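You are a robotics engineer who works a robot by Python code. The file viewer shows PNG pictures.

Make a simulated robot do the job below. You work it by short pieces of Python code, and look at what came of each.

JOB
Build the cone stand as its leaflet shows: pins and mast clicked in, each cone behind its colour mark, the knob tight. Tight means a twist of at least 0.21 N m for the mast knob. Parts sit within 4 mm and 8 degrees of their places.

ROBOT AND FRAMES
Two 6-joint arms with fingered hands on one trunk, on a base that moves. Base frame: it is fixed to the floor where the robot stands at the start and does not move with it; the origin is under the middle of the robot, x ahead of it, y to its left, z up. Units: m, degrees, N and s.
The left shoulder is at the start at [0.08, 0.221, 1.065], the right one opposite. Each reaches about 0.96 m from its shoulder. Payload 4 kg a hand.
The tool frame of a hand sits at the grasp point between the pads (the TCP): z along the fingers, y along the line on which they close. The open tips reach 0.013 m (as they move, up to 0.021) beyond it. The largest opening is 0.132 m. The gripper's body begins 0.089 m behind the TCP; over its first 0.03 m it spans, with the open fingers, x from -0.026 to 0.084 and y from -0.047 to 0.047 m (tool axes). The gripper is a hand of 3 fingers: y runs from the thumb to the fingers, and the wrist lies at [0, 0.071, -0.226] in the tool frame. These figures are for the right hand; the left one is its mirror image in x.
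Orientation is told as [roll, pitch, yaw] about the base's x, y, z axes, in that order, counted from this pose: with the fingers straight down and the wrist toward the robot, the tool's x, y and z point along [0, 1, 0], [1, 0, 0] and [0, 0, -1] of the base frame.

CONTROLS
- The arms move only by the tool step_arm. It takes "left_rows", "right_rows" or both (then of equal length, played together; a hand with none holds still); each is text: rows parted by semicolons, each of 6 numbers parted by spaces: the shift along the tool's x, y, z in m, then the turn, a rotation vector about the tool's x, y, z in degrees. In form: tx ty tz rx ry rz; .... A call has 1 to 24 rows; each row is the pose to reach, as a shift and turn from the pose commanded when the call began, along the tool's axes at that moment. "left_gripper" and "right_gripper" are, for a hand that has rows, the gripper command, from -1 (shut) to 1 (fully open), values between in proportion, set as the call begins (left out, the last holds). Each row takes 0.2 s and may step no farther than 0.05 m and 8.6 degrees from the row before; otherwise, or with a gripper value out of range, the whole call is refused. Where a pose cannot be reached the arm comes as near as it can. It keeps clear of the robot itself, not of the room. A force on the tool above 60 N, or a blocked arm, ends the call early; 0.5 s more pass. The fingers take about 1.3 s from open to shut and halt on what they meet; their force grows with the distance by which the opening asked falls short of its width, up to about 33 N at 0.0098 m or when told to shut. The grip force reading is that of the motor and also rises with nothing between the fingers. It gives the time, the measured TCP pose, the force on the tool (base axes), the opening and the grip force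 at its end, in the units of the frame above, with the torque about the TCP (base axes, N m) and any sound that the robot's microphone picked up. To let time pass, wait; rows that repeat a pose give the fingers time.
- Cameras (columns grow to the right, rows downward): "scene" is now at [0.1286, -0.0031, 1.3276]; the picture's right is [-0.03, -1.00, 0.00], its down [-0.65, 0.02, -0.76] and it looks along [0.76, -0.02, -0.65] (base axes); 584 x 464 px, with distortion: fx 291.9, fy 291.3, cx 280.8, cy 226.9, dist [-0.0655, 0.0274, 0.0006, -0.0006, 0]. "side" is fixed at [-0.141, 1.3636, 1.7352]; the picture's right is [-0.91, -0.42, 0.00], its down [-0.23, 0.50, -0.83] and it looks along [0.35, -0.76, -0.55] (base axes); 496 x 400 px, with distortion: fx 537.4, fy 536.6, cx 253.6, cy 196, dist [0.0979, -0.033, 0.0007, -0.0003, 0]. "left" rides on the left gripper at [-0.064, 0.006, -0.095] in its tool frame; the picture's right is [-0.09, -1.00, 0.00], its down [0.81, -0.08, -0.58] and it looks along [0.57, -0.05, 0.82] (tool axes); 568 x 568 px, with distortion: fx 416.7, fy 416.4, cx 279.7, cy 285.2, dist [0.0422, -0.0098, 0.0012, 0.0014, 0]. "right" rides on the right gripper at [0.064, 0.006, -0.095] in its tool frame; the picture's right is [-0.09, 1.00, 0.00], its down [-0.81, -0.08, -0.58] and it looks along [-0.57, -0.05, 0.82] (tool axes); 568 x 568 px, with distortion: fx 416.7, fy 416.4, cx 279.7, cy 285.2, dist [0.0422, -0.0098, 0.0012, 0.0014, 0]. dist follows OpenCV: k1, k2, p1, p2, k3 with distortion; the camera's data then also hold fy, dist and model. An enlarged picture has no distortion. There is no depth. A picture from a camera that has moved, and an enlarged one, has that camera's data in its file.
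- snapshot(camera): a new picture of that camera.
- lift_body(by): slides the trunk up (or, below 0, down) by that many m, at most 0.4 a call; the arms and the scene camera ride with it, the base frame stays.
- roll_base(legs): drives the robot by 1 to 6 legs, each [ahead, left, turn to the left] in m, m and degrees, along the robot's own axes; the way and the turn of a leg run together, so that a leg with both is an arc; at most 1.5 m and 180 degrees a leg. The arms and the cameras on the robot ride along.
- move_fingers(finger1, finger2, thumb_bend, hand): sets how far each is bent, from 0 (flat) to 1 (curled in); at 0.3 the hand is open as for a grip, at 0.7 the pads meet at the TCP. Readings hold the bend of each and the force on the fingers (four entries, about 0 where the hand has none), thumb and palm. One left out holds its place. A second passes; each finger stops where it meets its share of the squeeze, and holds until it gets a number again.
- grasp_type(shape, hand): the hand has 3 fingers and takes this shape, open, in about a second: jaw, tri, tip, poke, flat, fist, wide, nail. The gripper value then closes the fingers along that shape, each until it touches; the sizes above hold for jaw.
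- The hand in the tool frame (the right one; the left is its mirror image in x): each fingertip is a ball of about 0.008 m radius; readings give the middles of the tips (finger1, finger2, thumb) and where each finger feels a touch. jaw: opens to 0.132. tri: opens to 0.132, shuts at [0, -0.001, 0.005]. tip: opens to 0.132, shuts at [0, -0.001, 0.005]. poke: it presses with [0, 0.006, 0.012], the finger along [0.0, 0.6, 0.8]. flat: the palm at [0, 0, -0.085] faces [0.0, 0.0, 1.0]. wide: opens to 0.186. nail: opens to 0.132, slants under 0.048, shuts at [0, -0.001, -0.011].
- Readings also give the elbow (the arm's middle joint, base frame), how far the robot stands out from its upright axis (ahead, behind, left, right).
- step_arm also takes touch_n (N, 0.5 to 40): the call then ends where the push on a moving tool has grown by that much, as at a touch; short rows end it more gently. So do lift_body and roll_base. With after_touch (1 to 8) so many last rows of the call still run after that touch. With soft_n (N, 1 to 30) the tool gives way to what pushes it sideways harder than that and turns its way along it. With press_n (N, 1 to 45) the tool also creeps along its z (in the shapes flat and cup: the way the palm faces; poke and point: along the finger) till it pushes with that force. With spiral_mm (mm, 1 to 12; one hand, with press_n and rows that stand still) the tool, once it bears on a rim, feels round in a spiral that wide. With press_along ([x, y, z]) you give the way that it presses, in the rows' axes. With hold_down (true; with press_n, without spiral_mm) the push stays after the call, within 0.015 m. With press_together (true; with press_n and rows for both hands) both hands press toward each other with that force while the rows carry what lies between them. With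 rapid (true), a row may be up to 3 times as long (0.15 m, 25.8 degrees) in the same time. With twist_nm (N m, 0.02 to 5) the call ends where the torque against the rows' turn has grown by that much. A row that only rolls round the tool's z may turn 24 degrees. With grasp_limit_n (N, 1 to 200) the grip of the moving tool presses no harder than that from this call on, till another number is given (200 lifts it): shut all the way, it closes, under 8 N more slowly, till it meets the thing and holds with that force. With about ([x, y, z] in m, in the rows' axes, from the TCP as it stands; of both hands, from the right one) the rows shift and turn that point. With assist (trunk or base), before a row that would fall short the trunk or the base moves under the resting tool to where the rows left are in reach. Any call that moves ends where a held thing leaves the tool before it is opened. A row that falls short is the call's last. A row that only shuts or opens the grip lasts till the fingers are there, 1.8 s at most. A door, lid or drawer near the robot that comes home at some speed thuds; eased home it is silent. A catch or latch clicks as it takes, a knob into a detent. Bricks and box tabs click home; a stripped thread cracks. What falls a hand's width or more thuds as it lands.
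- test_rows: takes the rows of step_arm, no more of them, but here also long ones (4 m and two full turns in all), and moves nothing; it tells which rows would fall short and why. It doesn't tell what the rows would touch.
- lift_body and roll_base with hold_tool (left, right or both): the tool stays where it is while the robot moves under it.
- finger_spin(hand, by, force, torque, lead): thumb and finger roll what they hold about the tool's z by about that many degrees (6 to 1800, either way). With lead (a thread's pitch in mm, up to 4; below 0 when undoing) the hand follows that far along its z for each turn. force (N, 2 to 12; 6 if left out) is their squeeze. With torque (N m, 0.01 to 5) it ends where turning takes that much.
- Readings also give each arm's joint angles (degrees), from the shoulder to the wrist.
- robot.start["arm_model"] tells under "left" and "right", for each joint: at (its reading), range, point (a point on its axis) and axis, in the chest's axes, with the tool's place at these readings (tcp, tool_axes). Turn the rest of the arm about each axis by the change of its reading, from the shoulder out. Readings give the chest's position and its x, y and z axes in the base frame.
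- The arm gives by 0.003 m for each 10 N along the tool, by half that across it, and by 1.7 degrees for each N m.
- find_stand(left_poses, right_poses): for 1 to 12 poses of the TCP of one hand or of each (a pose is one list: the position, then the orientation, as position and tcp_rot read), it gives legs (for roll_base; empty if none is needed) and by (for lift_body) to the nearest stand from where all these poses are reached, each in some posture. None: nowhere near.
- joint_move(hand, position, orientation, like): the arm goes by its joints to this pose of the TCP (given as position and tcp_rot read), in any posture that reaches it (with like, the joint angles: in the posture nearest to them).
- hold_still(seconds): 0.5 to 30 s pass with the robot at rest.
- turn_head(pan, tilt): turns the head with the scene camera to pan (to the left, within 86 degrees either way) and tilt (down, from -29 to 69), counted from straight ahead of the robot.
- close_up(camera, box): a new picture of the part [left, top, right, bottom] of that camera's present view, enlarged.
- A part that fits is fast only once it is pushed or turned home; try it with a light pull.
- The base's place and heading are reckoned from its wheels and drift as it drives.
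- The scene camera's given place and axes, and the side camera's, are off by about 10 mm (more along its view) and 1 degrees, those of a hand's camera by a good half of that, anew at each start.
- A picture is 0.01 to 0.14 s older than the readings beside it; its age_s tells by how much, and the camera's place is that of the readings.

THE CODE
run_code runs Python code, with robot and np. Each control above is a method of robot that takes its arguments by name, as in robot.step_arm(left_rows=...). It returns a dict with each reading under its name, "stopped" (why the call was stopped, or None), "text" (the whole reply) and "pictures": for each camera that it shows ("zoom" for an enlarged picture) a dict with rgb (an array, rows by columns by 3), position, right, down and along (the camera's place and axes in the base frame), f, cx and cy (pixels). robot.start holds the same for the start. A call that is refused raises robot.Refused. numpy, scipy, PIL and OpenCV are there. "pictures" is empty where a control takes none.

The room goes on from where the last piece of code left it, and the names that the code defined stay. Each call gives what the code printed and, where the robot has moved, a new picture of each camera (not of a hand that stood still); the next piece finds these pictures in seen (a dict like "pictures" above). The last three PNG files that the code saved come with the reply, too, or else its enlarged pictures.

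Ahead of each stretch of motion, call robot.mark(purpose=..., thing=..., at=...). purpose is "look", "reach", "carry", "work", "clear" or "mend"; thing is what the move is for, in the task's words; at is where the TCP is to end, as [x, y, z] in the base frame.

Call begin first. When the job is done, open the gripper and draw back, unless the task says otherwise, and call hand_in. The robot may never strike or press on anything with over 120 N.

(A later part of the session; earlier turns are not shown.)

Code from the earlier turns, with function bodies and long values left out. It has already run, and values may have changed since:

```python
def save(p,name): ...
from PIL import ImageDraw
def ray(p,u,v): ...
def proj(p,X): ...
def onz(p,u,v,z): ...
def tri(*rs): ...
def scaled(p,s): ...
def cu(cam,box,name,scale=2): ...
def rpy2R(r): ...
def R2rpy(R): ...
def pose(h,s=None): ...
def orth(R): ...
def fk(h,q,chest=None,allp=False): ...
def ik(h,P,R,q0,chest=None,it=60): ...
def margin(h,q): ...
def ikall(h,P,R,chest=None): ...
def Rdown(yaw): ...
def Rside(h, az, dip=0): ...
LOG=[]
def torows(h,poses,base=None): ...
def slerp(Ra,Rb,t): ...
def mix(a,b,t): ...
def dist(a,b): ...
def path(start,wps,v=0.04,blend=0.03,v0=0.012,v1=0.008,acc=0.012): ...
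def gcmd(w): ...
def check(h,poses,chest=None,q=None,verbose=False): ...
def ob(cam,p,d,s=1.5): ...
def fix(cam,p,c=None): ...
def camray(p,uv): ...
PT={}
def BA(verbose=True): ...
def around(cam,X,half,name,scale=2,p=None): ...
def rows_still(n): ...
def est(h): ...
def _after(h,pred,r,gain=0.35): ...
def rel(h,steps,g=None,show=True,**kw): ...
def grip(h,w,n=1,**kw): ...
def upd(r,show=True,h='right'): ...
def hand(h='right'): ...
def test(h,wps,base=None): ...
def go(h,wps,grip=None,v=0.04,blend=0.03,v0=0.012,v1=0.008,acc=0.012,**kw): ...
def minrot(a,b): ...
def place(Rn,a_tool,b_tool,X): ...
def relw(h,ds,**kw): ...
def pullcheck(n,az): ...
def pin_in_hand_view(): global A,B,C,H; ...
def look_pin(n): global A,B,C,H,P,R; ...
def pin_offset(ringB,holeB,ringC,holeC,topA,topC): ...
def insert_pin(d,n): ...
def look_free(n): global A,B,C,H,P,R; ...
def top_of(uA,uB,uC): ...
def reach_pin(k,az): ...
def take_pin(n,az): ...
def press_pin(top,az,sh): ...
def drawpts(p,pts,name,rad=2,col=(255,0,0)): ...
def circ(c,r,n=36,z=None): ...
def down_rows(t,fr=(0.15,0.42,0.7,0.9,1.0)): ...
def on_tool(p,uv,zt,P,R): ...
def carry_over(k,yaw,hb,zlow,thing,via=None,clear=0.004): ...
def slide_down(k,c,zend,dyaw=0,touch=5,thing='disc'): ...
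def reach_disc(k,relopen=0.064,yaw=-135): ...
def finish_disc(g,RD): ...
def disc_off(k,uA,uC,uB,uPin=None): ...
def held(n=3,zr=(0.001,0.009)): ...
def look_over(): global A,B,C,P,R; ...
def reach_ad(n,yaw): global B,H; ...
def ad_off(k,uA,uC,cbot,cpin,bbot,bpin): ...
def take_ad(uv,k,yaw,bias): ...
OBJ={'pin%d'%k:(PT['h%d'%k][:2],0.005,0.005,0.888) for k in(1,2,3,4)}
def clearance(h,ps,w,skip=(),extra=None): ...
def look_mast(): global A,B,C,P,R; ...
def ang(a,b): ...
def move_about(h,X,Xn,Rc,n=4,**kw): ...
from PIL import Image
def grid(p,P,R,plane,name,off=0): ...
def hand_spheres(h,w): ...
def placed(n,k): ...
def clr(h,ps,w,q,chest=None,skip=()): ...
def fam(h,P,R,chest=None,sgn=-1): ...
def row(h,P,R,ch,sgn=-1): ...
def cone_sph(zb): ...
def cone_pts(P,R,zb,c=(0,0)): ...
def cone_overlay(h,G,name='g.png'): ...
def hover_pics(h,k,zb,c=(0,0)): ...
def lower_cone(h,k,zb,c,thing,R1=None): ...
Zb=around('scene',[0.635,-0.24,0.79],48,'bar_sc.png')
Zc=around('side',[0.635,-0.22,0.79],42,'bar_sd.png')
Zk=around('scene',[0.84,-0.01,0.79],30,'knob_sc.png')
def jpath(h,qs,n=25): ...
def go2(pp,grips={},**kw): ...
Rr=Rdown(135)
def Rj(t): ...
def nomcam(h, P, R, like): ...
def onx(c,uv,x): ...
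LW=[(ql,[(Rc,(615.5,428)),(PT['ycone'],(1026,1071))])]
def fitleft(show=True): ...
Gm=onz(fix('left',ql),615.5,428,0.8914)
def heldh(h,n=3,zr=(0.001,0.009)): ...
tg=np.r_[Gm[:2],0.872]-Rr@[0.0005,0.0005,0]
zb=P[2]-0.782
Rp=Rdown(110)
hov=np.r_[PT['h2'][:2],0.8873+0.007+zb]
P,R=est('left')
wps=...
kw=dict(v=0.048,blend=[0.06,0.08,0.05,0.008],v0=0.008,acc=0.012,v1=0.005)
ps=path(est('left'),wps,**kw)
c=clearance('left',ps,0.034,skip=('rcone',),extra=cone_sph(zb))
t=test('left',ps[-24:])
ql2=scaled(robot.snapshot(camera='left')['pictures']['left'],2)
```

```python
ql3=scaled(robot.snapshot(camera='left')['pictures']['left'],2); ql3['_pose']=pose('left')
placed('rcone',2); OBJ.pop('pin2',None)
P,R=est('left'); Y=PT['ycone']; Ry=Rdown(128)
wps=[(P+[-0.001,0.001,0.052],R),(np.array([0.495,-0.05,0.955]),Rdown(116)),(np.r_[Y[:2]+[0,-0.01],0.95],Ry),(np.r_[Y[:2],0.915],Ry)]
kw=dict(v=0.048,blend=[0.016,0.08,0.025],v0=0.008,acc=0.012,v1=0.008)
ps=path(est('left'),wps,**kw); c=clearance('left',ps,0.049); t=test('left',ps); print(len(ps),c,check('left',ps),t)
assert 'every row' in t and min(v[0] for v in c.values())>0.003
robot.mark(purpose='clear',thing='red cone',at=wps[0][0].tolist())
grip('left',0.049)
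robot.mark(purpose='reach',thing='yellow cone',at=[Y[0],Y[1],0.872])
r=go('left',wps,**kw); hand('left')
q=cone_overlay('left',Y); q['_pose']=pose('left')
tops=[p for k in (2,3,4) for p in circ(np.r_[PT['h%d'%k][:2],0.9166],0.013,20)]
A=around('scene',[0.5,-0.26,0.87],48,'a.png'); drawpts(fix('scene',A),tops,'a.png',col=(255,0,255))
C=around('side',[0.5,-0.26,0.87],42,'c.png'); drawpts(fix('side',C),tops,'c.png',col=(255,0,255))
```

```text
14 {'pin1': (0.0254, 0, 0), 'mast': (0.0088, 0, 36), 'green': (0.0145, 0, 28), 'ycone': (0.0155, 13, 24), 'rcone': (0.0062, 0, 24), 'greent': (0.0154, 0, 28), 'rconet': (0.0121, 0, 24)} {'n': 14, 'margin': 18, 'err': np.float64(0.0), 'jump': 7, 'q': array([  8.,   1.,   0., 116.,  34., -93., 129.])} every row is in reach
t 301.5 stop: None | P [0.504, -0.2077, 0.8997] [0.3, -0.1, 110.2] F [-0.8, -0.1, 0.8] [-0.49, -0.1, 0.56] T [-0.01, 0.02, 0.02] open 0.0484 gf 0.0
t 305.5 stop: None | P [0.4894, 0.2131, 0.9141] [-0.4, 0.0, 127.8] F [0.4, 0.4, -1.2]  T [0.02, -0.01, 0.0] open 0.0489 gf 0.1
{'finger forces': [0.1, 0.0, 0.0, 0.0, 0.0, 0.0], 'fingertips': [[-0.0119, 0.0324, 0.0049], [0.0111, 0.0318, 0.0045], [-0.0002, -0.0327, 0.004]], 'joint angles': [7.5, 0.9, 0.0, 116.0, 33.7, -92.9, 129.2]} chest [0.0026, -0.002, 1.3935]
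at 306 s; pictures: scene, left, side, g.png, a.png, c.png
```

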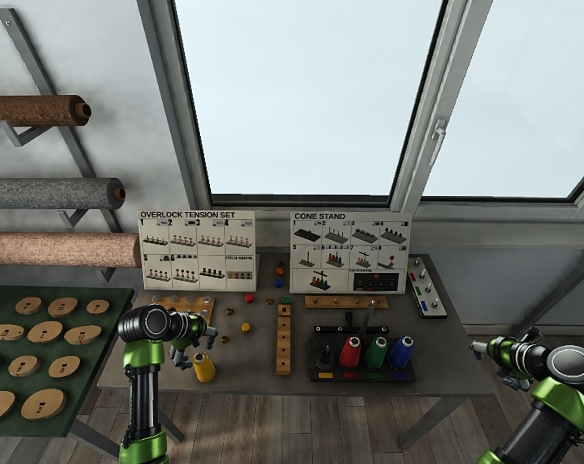

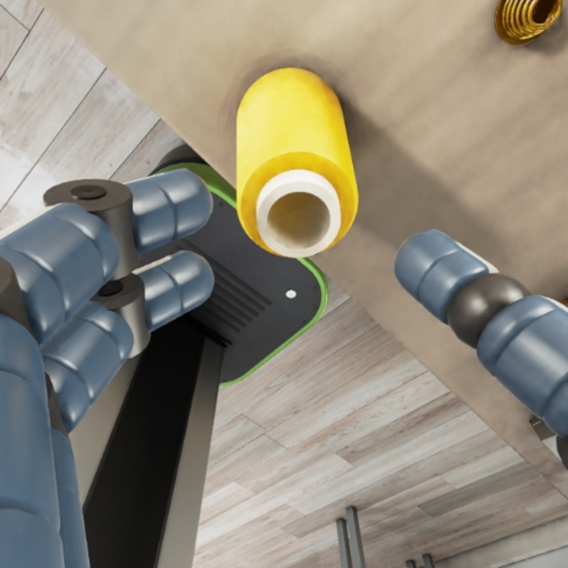

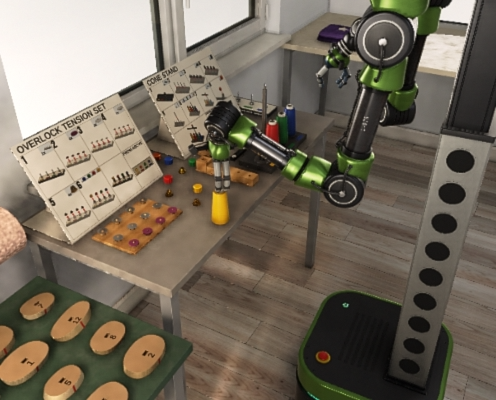

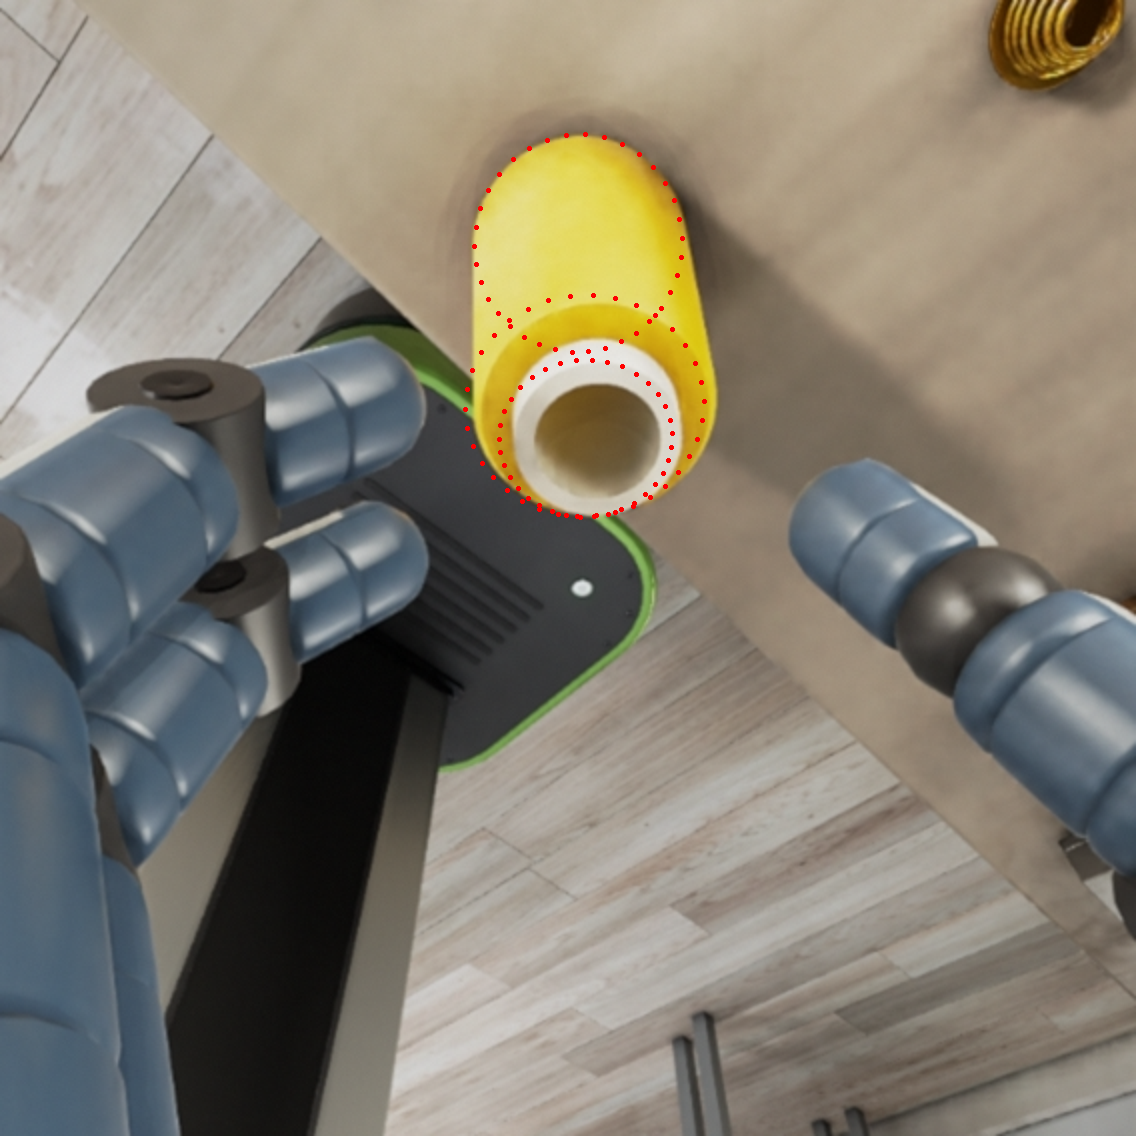

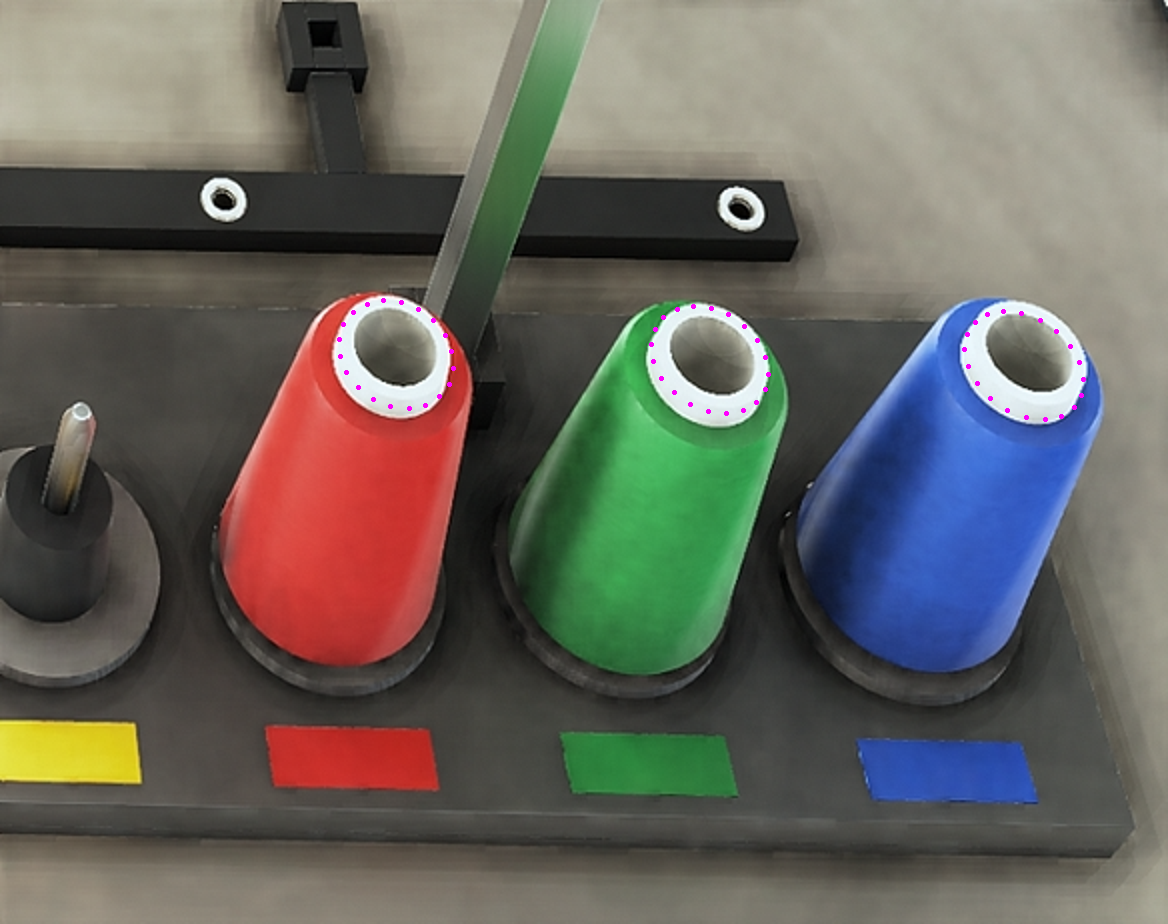

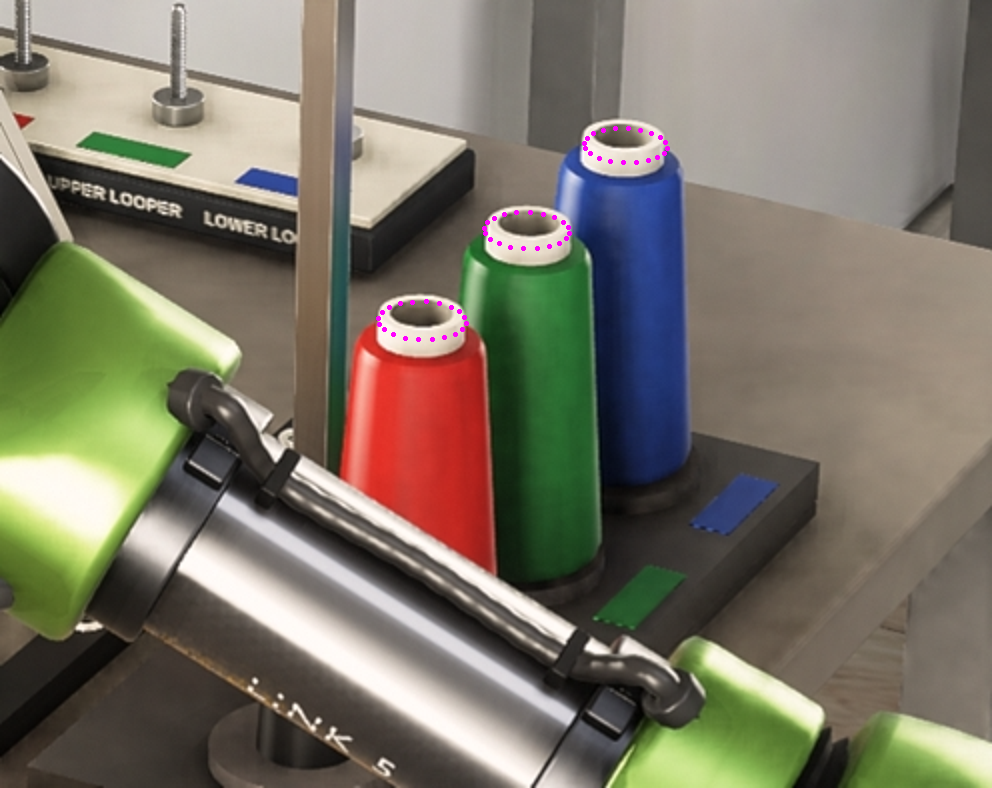

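```python
for n,a,b in (('red',(394,346),(422,313)),('green',(712,356),(528,224)),('blue',(1028,352),(624,137))):
    print(n,tri(ray(fix('scene',A),*a),ray(fix('side',C),*b)))
LW.append((q,[(Y,(597,438))]))
LW.append((ql2,[(PT['T1'],(283,128))]))
LW.append((ql3,[(PT['T1'],(78,234))]))
P,R=pose('left'); Gm=onz(fix('left',q),597,438,0.8914); print(Gm,R.T@(Gm-P))
tg=np.r_[Gm[:2],0.872]-Ry@[0.0003,0.0003,0]
robot.mark(purpose='reach',thing='yellow cone',at=tg.tolist())
r=go('left',[(np.r_[tg[:2],0.897],Ry),(tg,Ry)],v0=0.012,v1=0.005,acc=0.008,blend=0.01)
r=grip('left',0.0,n=4,grasp_limit_n=8); hand('left'); heldh('left')
P,R=pose('left'); zb=P[2]-0.782
Rp=Rdown(120); hov=np.r_[PT['h1'][:2],0.8873+0.007+zb]
P,R=est('left')
wps=[(P+[0,-0.006,0.085],R),(np.array([0.497,0.02,0.993]),Rdown(124)),(np.r_[hov[:2],0.993],Rp),(hov,Rp)]
kw=dict(v=0.048,blend=[0.06,0.08,0.008],v0=0.006,acc=0.012,v1=0.005)
ps=path(est('left'),wps,**kw); c=clearance('left',ps,0.034,skip=('ycone',),extra=cone_sph(zb)); t=test('left',ps[-24:]); print(len(ps),c,check('left',ps),t)
print(clr('left',[(np.r_[hov[:2],0.8072+zb+dz],Rp) for dz in (0,0.01,0.03,0.06)],0.049,fam('left',hov,Rp),skip=('pin1','ycone')))
assert 'every row' in t and min(v[0] for v in c.values())>0.003
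robot.mark(purpose='carry',thing='yellow cone',at=[hov[0],hov[1],0.8072+zb])
r=go('left',wps,**kw); hand('left')
ql4=scaled(robot.snapshot(camera='left')['pictures']['left'],2); ql4['_pose']=pose('left')
drawpts(fix('left',ql4),[PT[k] for k in('e1','e2','e3','e4','barhole','stud','r1','r2','r3')]+list(circ(np.r_[PT['h1'][:2],0.8072],0.03)),'g.png',col=(255,0,255))
A,C=hover_pics('left',1,zb)
```

```text
red (array([ 0.5029, -0.2072,  0.9196]), [0.3, 0.3])
green (array([ 0.4984, -0.28  ,  0.9189]), [0.0, 0.0])
blue (array([ 0.4961, -0.3527,  0.9191]), [0.3, 0.3])
[0.4901 0.213  0.8914] [-0.0003 -0.0005  0.0227]
t 306.9 stop: None | P [0.4911, 0.2135, 0.8728] [-0.2, -0.1, 127.8] F [0.8, -0.5, -0.5]  T [0.01, 0.02, 0.04] open 0.0489 gf 0.1
t 308.7 stop: None | P [0.491, 0.2132, 0.8724] [-0.2, -0.1, 127.8] F [-0.1, -0.3, 0.1] [0.08, 0.07, 0.17] T [0.03, 0.03, 0.0] open 0.035 gf 5.1
{'finger forces': [1.9, 2.7, 0.1, 0.0, 4.4, 0.0], 'fingertips': [[-0.0121, 0.0246, 0.005], [0.0117, 0.026, 0.0058], [0.0001, -0.0262, 0.0043]], 'touch': [[-0.0094, 0.0208, 0.0051], [0.0102, 0.0189, 0.006], [0.0012, -0.0186, 0.004]], 'joint angles': [7.4, -0.7, 0.0, 110.4, 33.6, -87.0, 125.4]} chest [0.0025, -0.002, 1.3935]
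13 {'pin1': (0.0063, 12, 50), 'rcone': (0.0262, 12, 64)} {'n': 13, 'margin': 11, 'err': np.float64(0.0), 'jump': 7, 'q': array([-37.,  22.,   0.,  99.,  15., -84., 161.])} every row is in reach
{'rcone': (0.0148, 0, 28), 'rconet': (0.0195, 0, 29)}
t 311.8 stop: None | P [0.5082, -0.138, 0.9839] [0.0, -0.1, 120.2] F [-0.1, -0.4, -0.4]  T [0.04, -0.01, -0.02] open 0.0343 gf 7.8
{'finger forces': [3.2, 3.7, 0.0, 0.0, 6.6, 0.0], 'fingertips': [[-0.0121, 0.0246, 0.005], [0.0117, 0.026, 0.0058], [0.0001, -0.0262, 0.0043]], 'touch': [[-0.0084, 0.0179, 0.0043], [0.0096, 0.0203, 0.0058], [0.0007, -0.0178, 0.0044]], 'joint angles': [-37.1, 22.6, 0.0, 99.4, 14.5, -84.4, 160.7]} chest [0.0024, -0.0021, 1.3933]
at 312 s; pictures: scene, left, side, g.png, a.png, c.png
```

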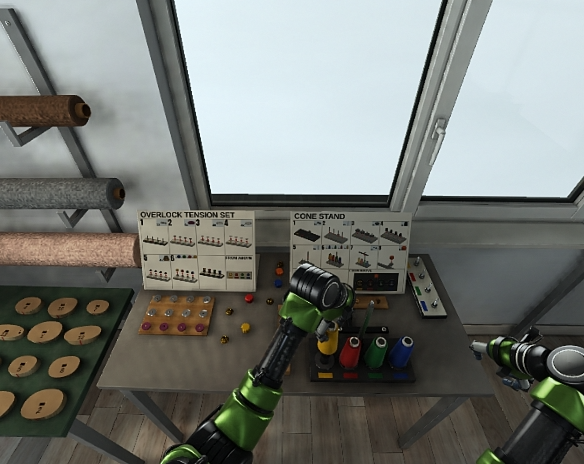

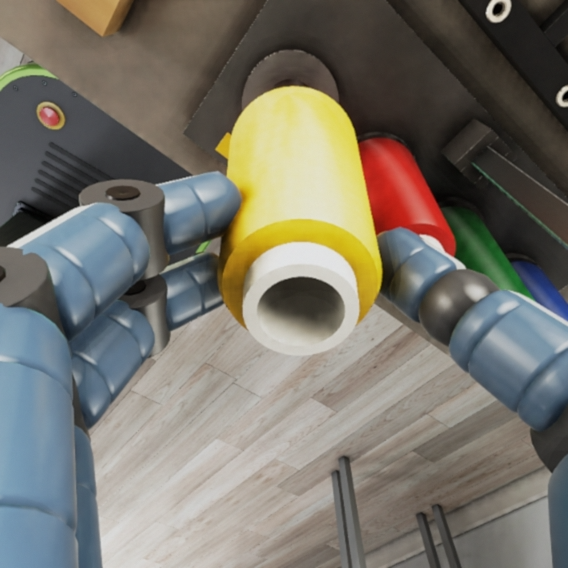

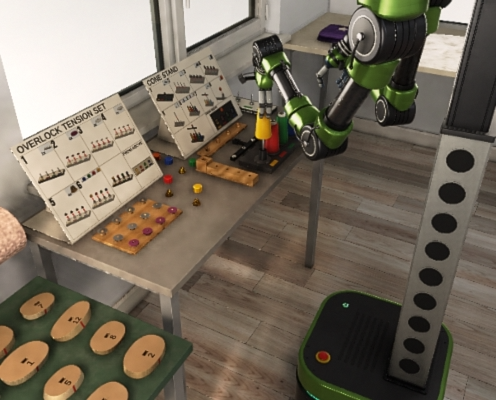

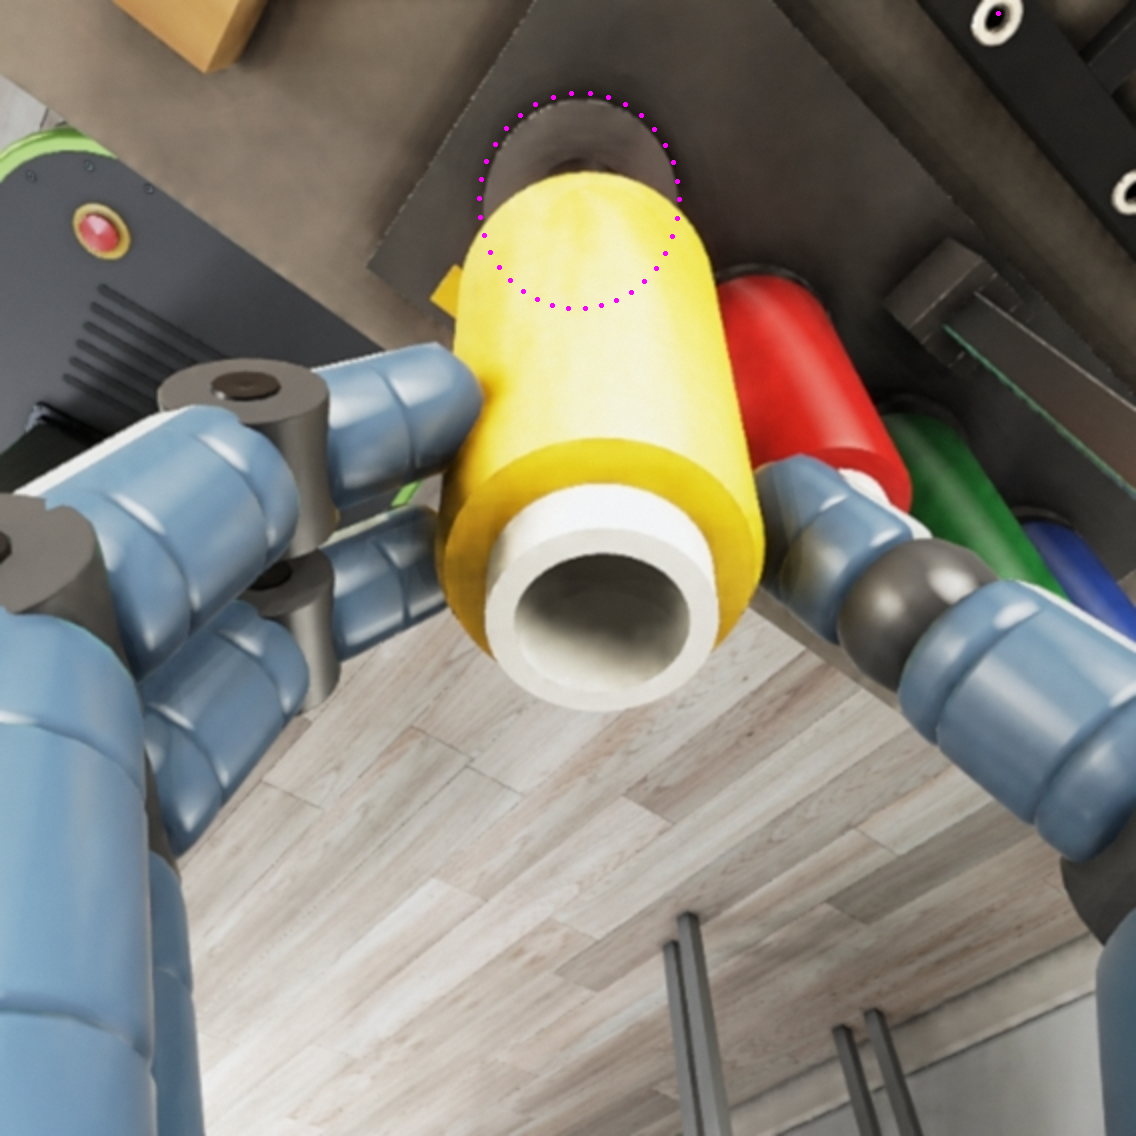

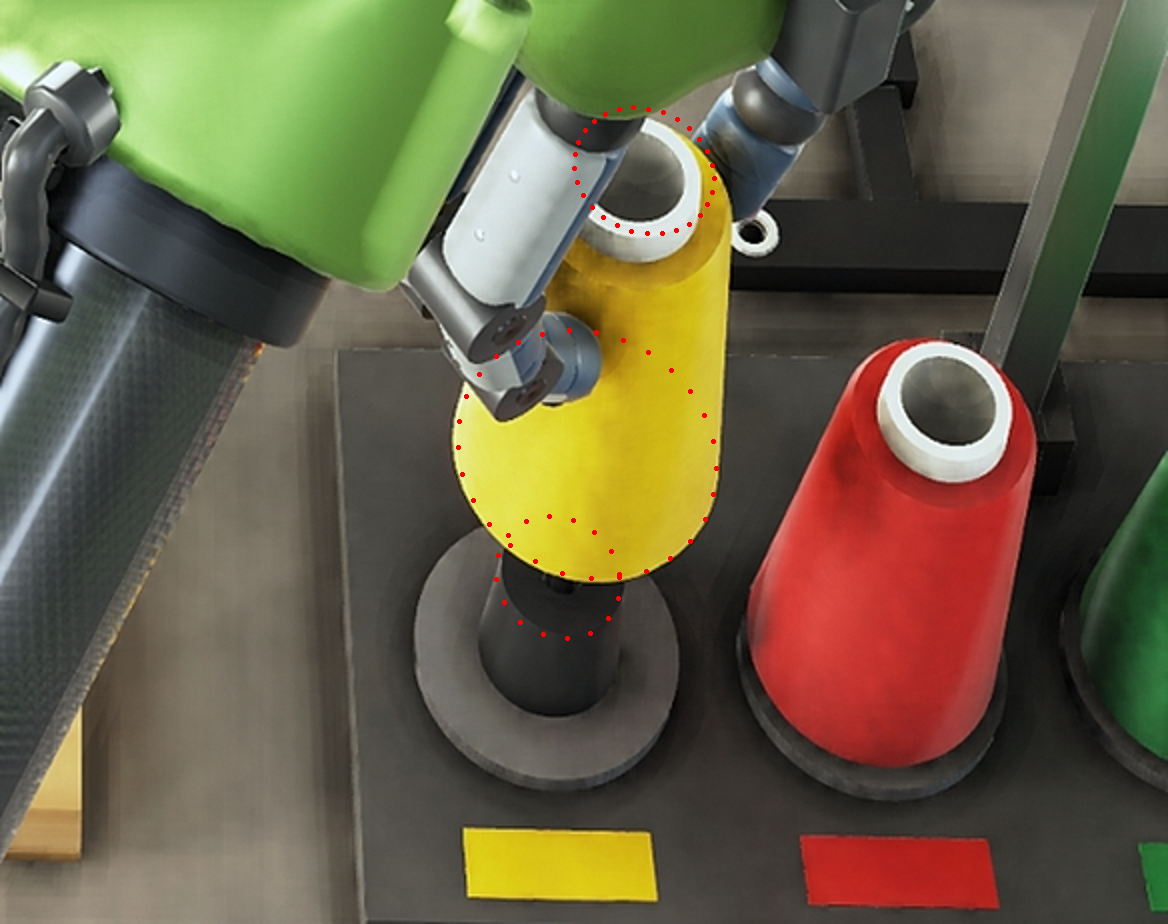

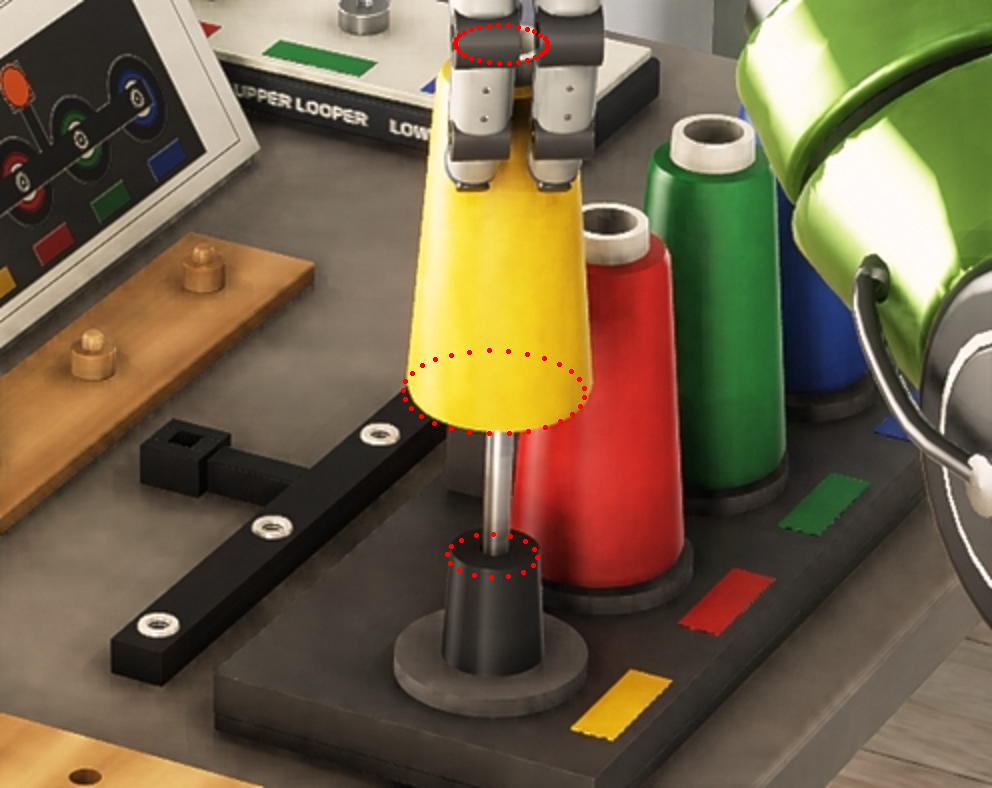

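```python
r=lower_cone('left',1,zb,(0.0,0.0006),'yellow cone')
ql5=scaled(robot.snapshot(camera='left')['pictures']['left'],2); ql5['_pose']=pose('left')
Gp=around('side',[0.5,-0.19,0.81],20,'gap.png')
```

```text
t 316.3 stop: stopped in row 11 (left hand): the force on the tool changed by as much as was asked; the commanded pose now lies on the row's line, as far along as the tool got | P [0.5072, -0.1365, 0.8991] [0.1, -0.1, 120.2] F [-0.3, 0.4, 0.9]  T [0.03, 0.0, 0.01] open 0.0344 gf 7.7
    {'stopped in row 11 (left hand)': "the force on the tool changed by as much as was asked; the commanded pose now lies on the row's line, as far along as the tool got"}
bottom z 0.8087000000000001 [ 0.5072 -0.1365  0.8991] [-0.3, 0.4, 0.9]
{'finger forces': [3.4, 4.5, 0.0, 0.0, 7.6, 0.0], 'fingertips': [[-0.0121, 0.0246, 0.005], [0.0117, 0.026, 0.0058], [0.0001, -0.0262, 0.0043]], 'touch': [[-0.0091, 0.0185, 0.0052], [0.0096, 0.0202, 0.0054], [0.0007, -0.0175, 0.0038]], 'joint angles': [-37.1, 18.4, 0.0, 90.7, 15.3, -71.8, 157.3]} chest [0.0024, -0.0022, 1.3933]
at 316 s; pictures: scene, left, side, a.png, c.png, gap.png
```

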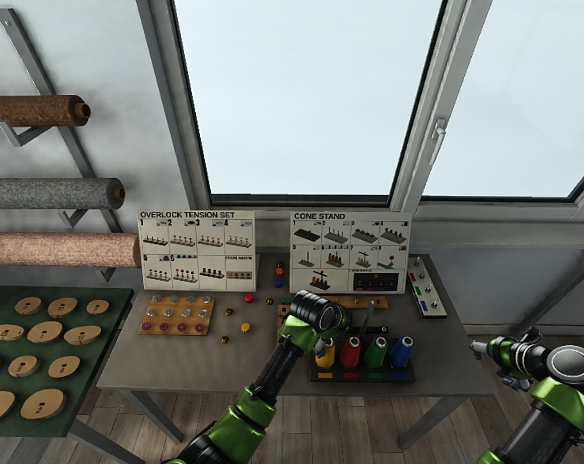

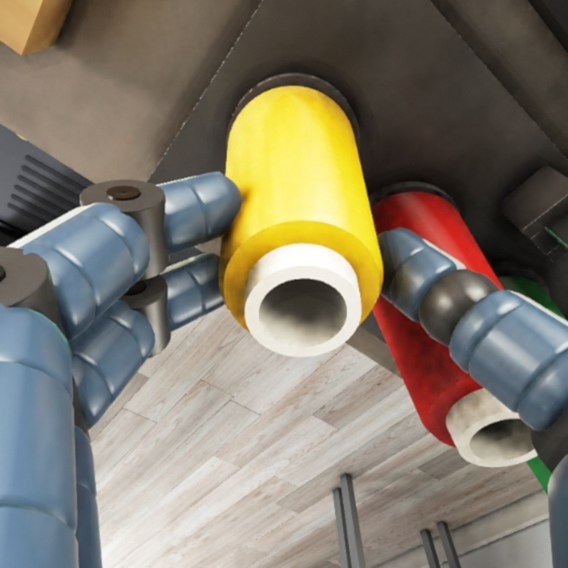

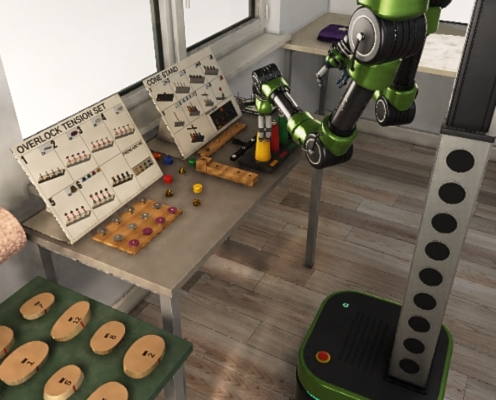

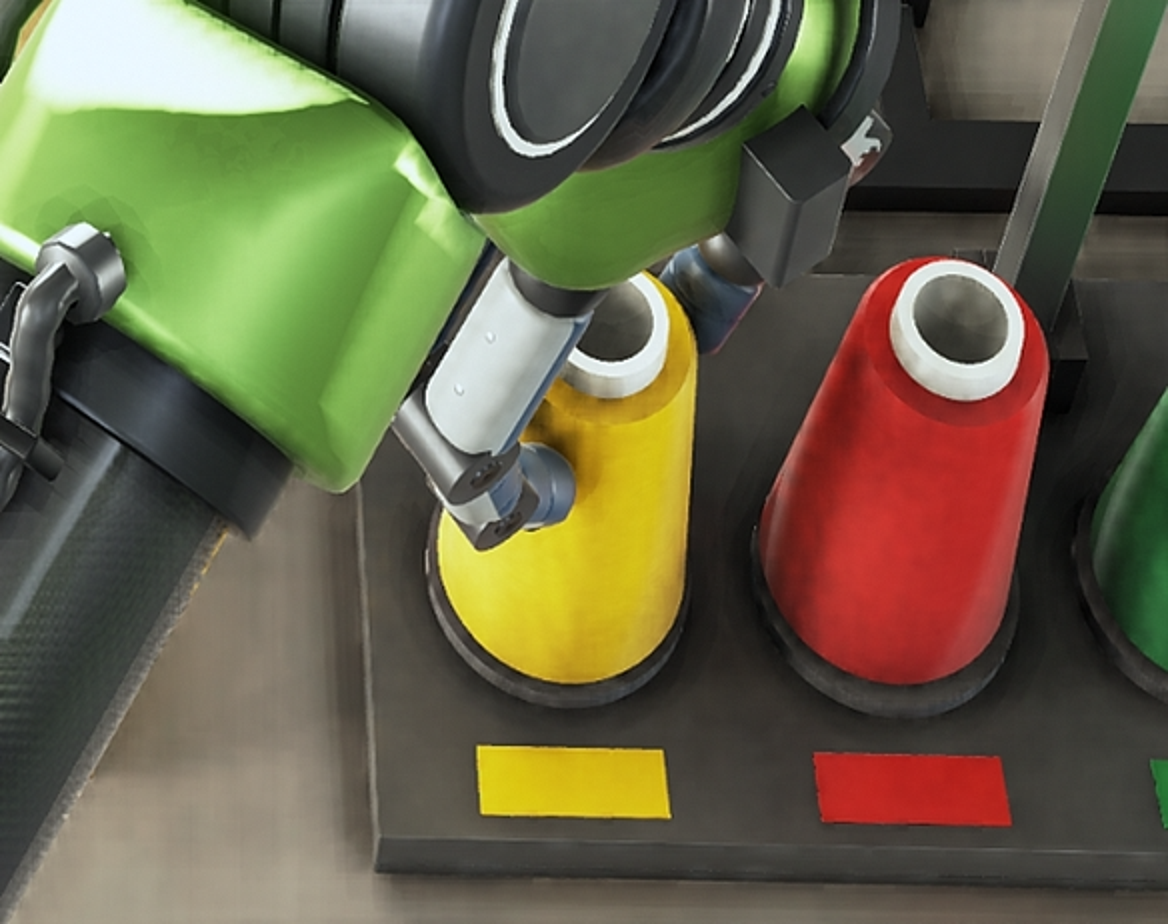

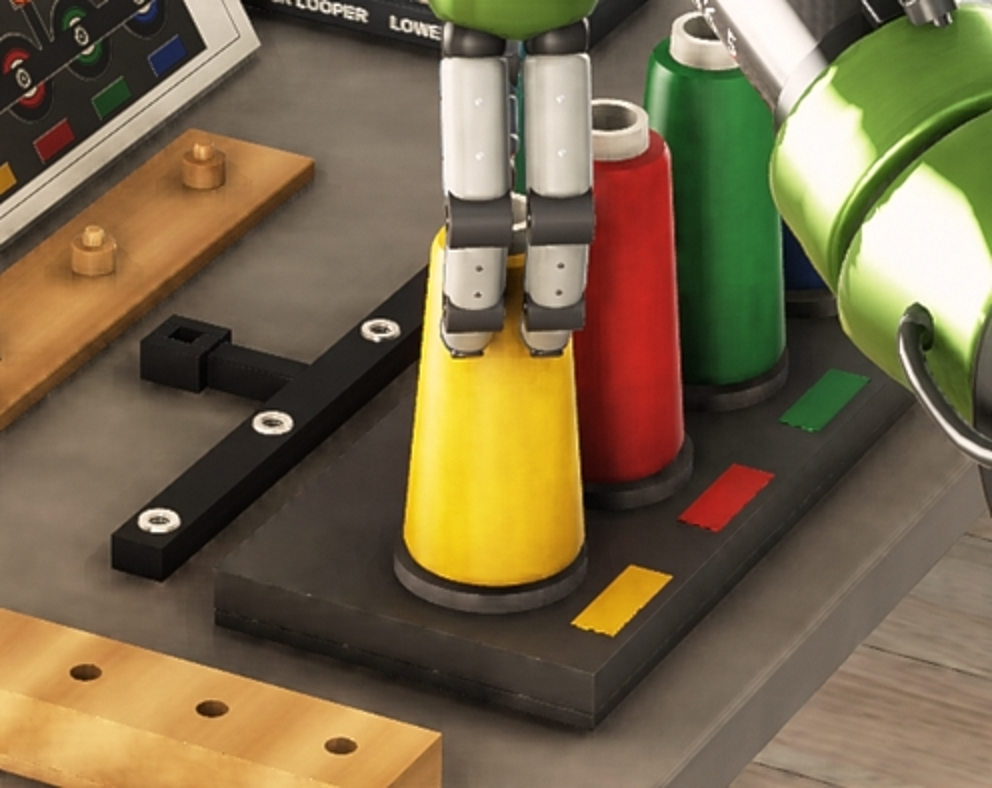

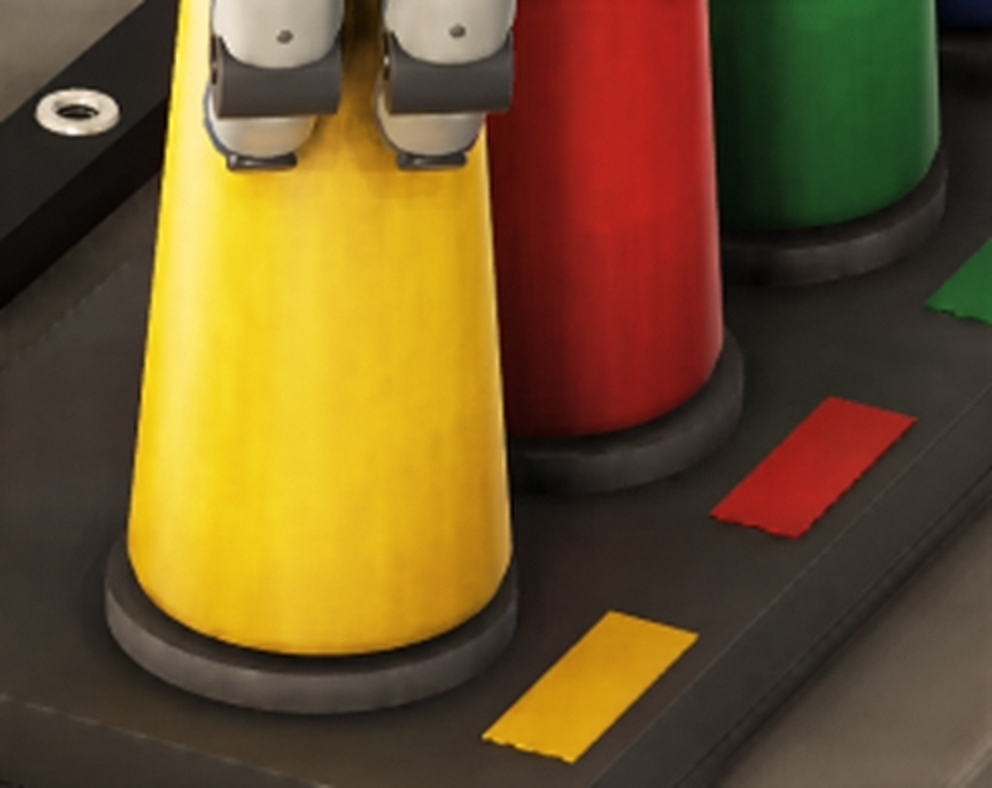

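```python
fb=fix('scene',Zb); fc=fix('side',Zc); th=np.radians(-3.25); ex=np.array([np.cos(th),np.sin(th),0]); ey=np.array([-np.sin(th),np.cos(th),0])
H=PT['barhole']
def bl(X): d=X-H; return np.round([d@ex*1e3,d@ey*1e3,X[2]*1e3],1)
for n,uv,z in (('blkBL',(532,336),.7938),('blkBR',(609,337),.7938),('blkFR',(618,403),.7938),('blkFL',(541,402),.7938),('blkFLbot',(538,426),.782),('hole1',(559,354),.7938),('hole2',(587,355),.7938),('hole3',(592,382),.7938),('hole4',(563,381),.7938),('stemL0',(561,409),.7915),('stemR0',(601,409),.7915),('stemL1',(580,510),.7915),('stemR1',(622,510),.7915),('barBL',(161,503),.7918),('barFL',(165,561),.7918),('barFLbot',(161,582),.782),('e1',(212,532),.7923),('e2',(473,536),.7923),('e4',(1000,545),.7923)):
    print(n,bl(onz(fb,*uv,z)))
for n,uv,z in (('blk_far_back',(443,315),.7938),('blk_near_back',(407,341),.7938),('blk_near_front',(466,357),.7938),('blk_far_front',(498,330),.7938),('blk nf bot',(466,392),.782),('bar near back',(378,535),.7918),('bar near front',(428,548),.7918),('bar nf bot',(428,581),.782),('stem near top0',(477,360),.7915),('stem near top1',(558,381),.7915),('stem far top1',(578,365),.7915),('stem nb',(477,388),.782)):
    print(n,bl(onz(fc,*uv,z)))
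fk_=fix('scene',Zk)
for n,uv,z in (('or',(592,337),.797),('orL',(519,337),.797),('orR',(665,337),.797),('orFtop',(592,392),.797),('orFbot',(592,446),.782),('blue',(569,553),.797),('spr',(616,222),.783),('sprL',(553,222),.783),('sprtop',(615,175),.797),('leafBL',(793,765),.783),('leaf2BR',(145,746),.783),('foot2',(222,21),.784)):
    print(n,np.round(onz(fk_,*uv,z),4))
Kz=around('side',[0.84,-0.01,0.80],30,'knob_sd.png')
```

```text
blkBL [ 10.4  10.5 793.8]
blkBR [ 10.5 -11.7 793.8]
blkFR [-10.9 -10.8 793.8]
blkFL [-10.9  11.  793.8]
blkFLbot [-11.4  10.3 782. ]
hole1 [  4.6   3.6 793.8]
hole2 [  4.4  -4.4 793.8]
hole3 [ -4.3  -4.5 793.8]
hole4 [ -4.1   3.8 793.8]
stemL0 [-11.6   5.1 791.5]
stemR0 [-11.4  -6.2 791.5]
stemL1 [-42.9   4.6 791.5]
stemR1 [-42.7  -7.  791.5]
barBL [-43.1 120.6 791.8]
barFL [-60.4 120.6 791.8]
barFLbot [-61.2 121.1 782. ]
e1 [-51.8 107.2 792.3]
e2 [-51.7  35.4 792.3]
e4 [ -51.8 -108.7  792.3]
blk_far_back [  9.4 -10.7 793.8]
blk_near_back [ 10.6  10.7 793.8]
blk_near_front [-11.4  11.  793.8]
blk_far_front [-11.2 -10.2 793.8]
blk nf bot [-12.1  12.4 782. ]
bar near back [-43.1 121.7 791.8]
bar near front [-60.4 121.3 791.8]
bar nf bot [-61.9 124.  782. ]
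stem near top0 [-13.3   7.3 791.5]
stem near top1 [-42.9   7.2 791.5]
stem far top1 [-43.2  -5.5 791.5]
stem nb [-13.8   8.3 782. ]
or [ 0.8642 -0.0134  0.797 ]
orL [0.8648 0.0014 0.797 ]
orR [ 0.8636 -0.0282  0.797 ]
orFtop [ 0.8499 -0.013   0.797 ]
orFbot [ 0.8484 -0.0127  0.782 ]
blue [ 0.8098 -0.0073  0.797 ]
spr [ 0.9071 -0.0196  0.783 ]
sprL [ 0.9077 -0.0064  0.783 ]
sprtop [ 0.9077 -0.0195  0.797 ]
leafBL [ 0.7685 -0.0488  0.783 ]
leaf2BR [0.7779 0.0752 0.783 ]
foot2 [0.9677 0.0642 0.784 ]
at 316 s; pictures: knob_sd.png
```

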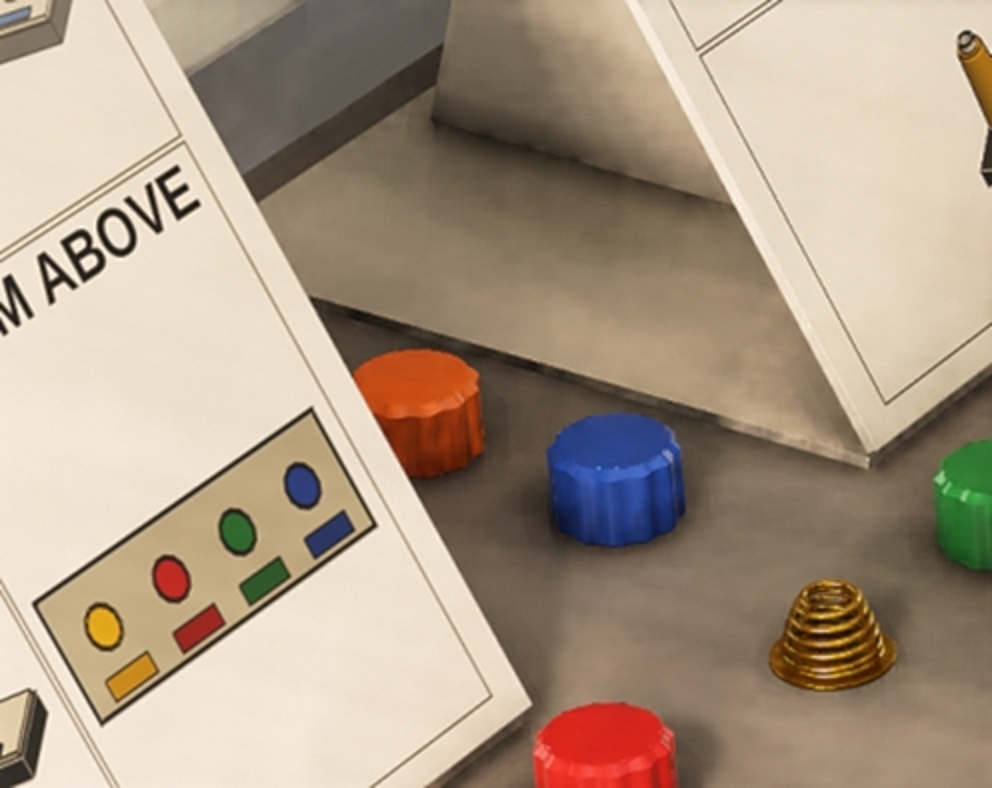

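```python
print('orange',tri(ray(fix('scene',Zk),592,337),ray(fix('side',Kz),418,378)),'blue',tri(ray(fix('scene',Zk),569,553),ray(fix('side',Kz),615,441)))
P,R=pose('left')
def sil(p,h,P,R,w,name):
    im=Image.fromarray(p['rgb']).copy(); d=ImageDraw.Draw(im)
    for s in hand_spheres(h,w)[36:]:
        X=P+R@s[:3]; u,v=proj(p,X)[0]; rr=s[3]*p['f']/((X-p['position'])@p['along'])
        d.ellipse([u-rr,v-rr,u+rr,v+rr],outline=(255,0,0))
    im.save(name)
H1=around('scene',P+R@[0,0.01,-0.12],55,'h1.png'); sil(fix('scene',H1),'left',P,R,0.034,'h1.png')
H2=around('side',P+R@[0,0.01,-0.14],48,'h2.png'); sil(fix('side',H2),'left',P,R,0.034,'h2.png')
P2,R2=pose('right')
H3=around('scene',P2+R2@[0,0.01,-0.10],55,'h3.png'); sil(fix('scene',H3),'right',P2,R2,0.054,'h3.png')
```

```text
orange (array([ 0.8625, -0.0134,  0.7982]), [0.5, 0.5]) blue (array([ 0.8078, -0.0073,  0.7988]), [0.4, 0.4])
at 316 s; pictures: h1.png, h2.png, h3.png
```

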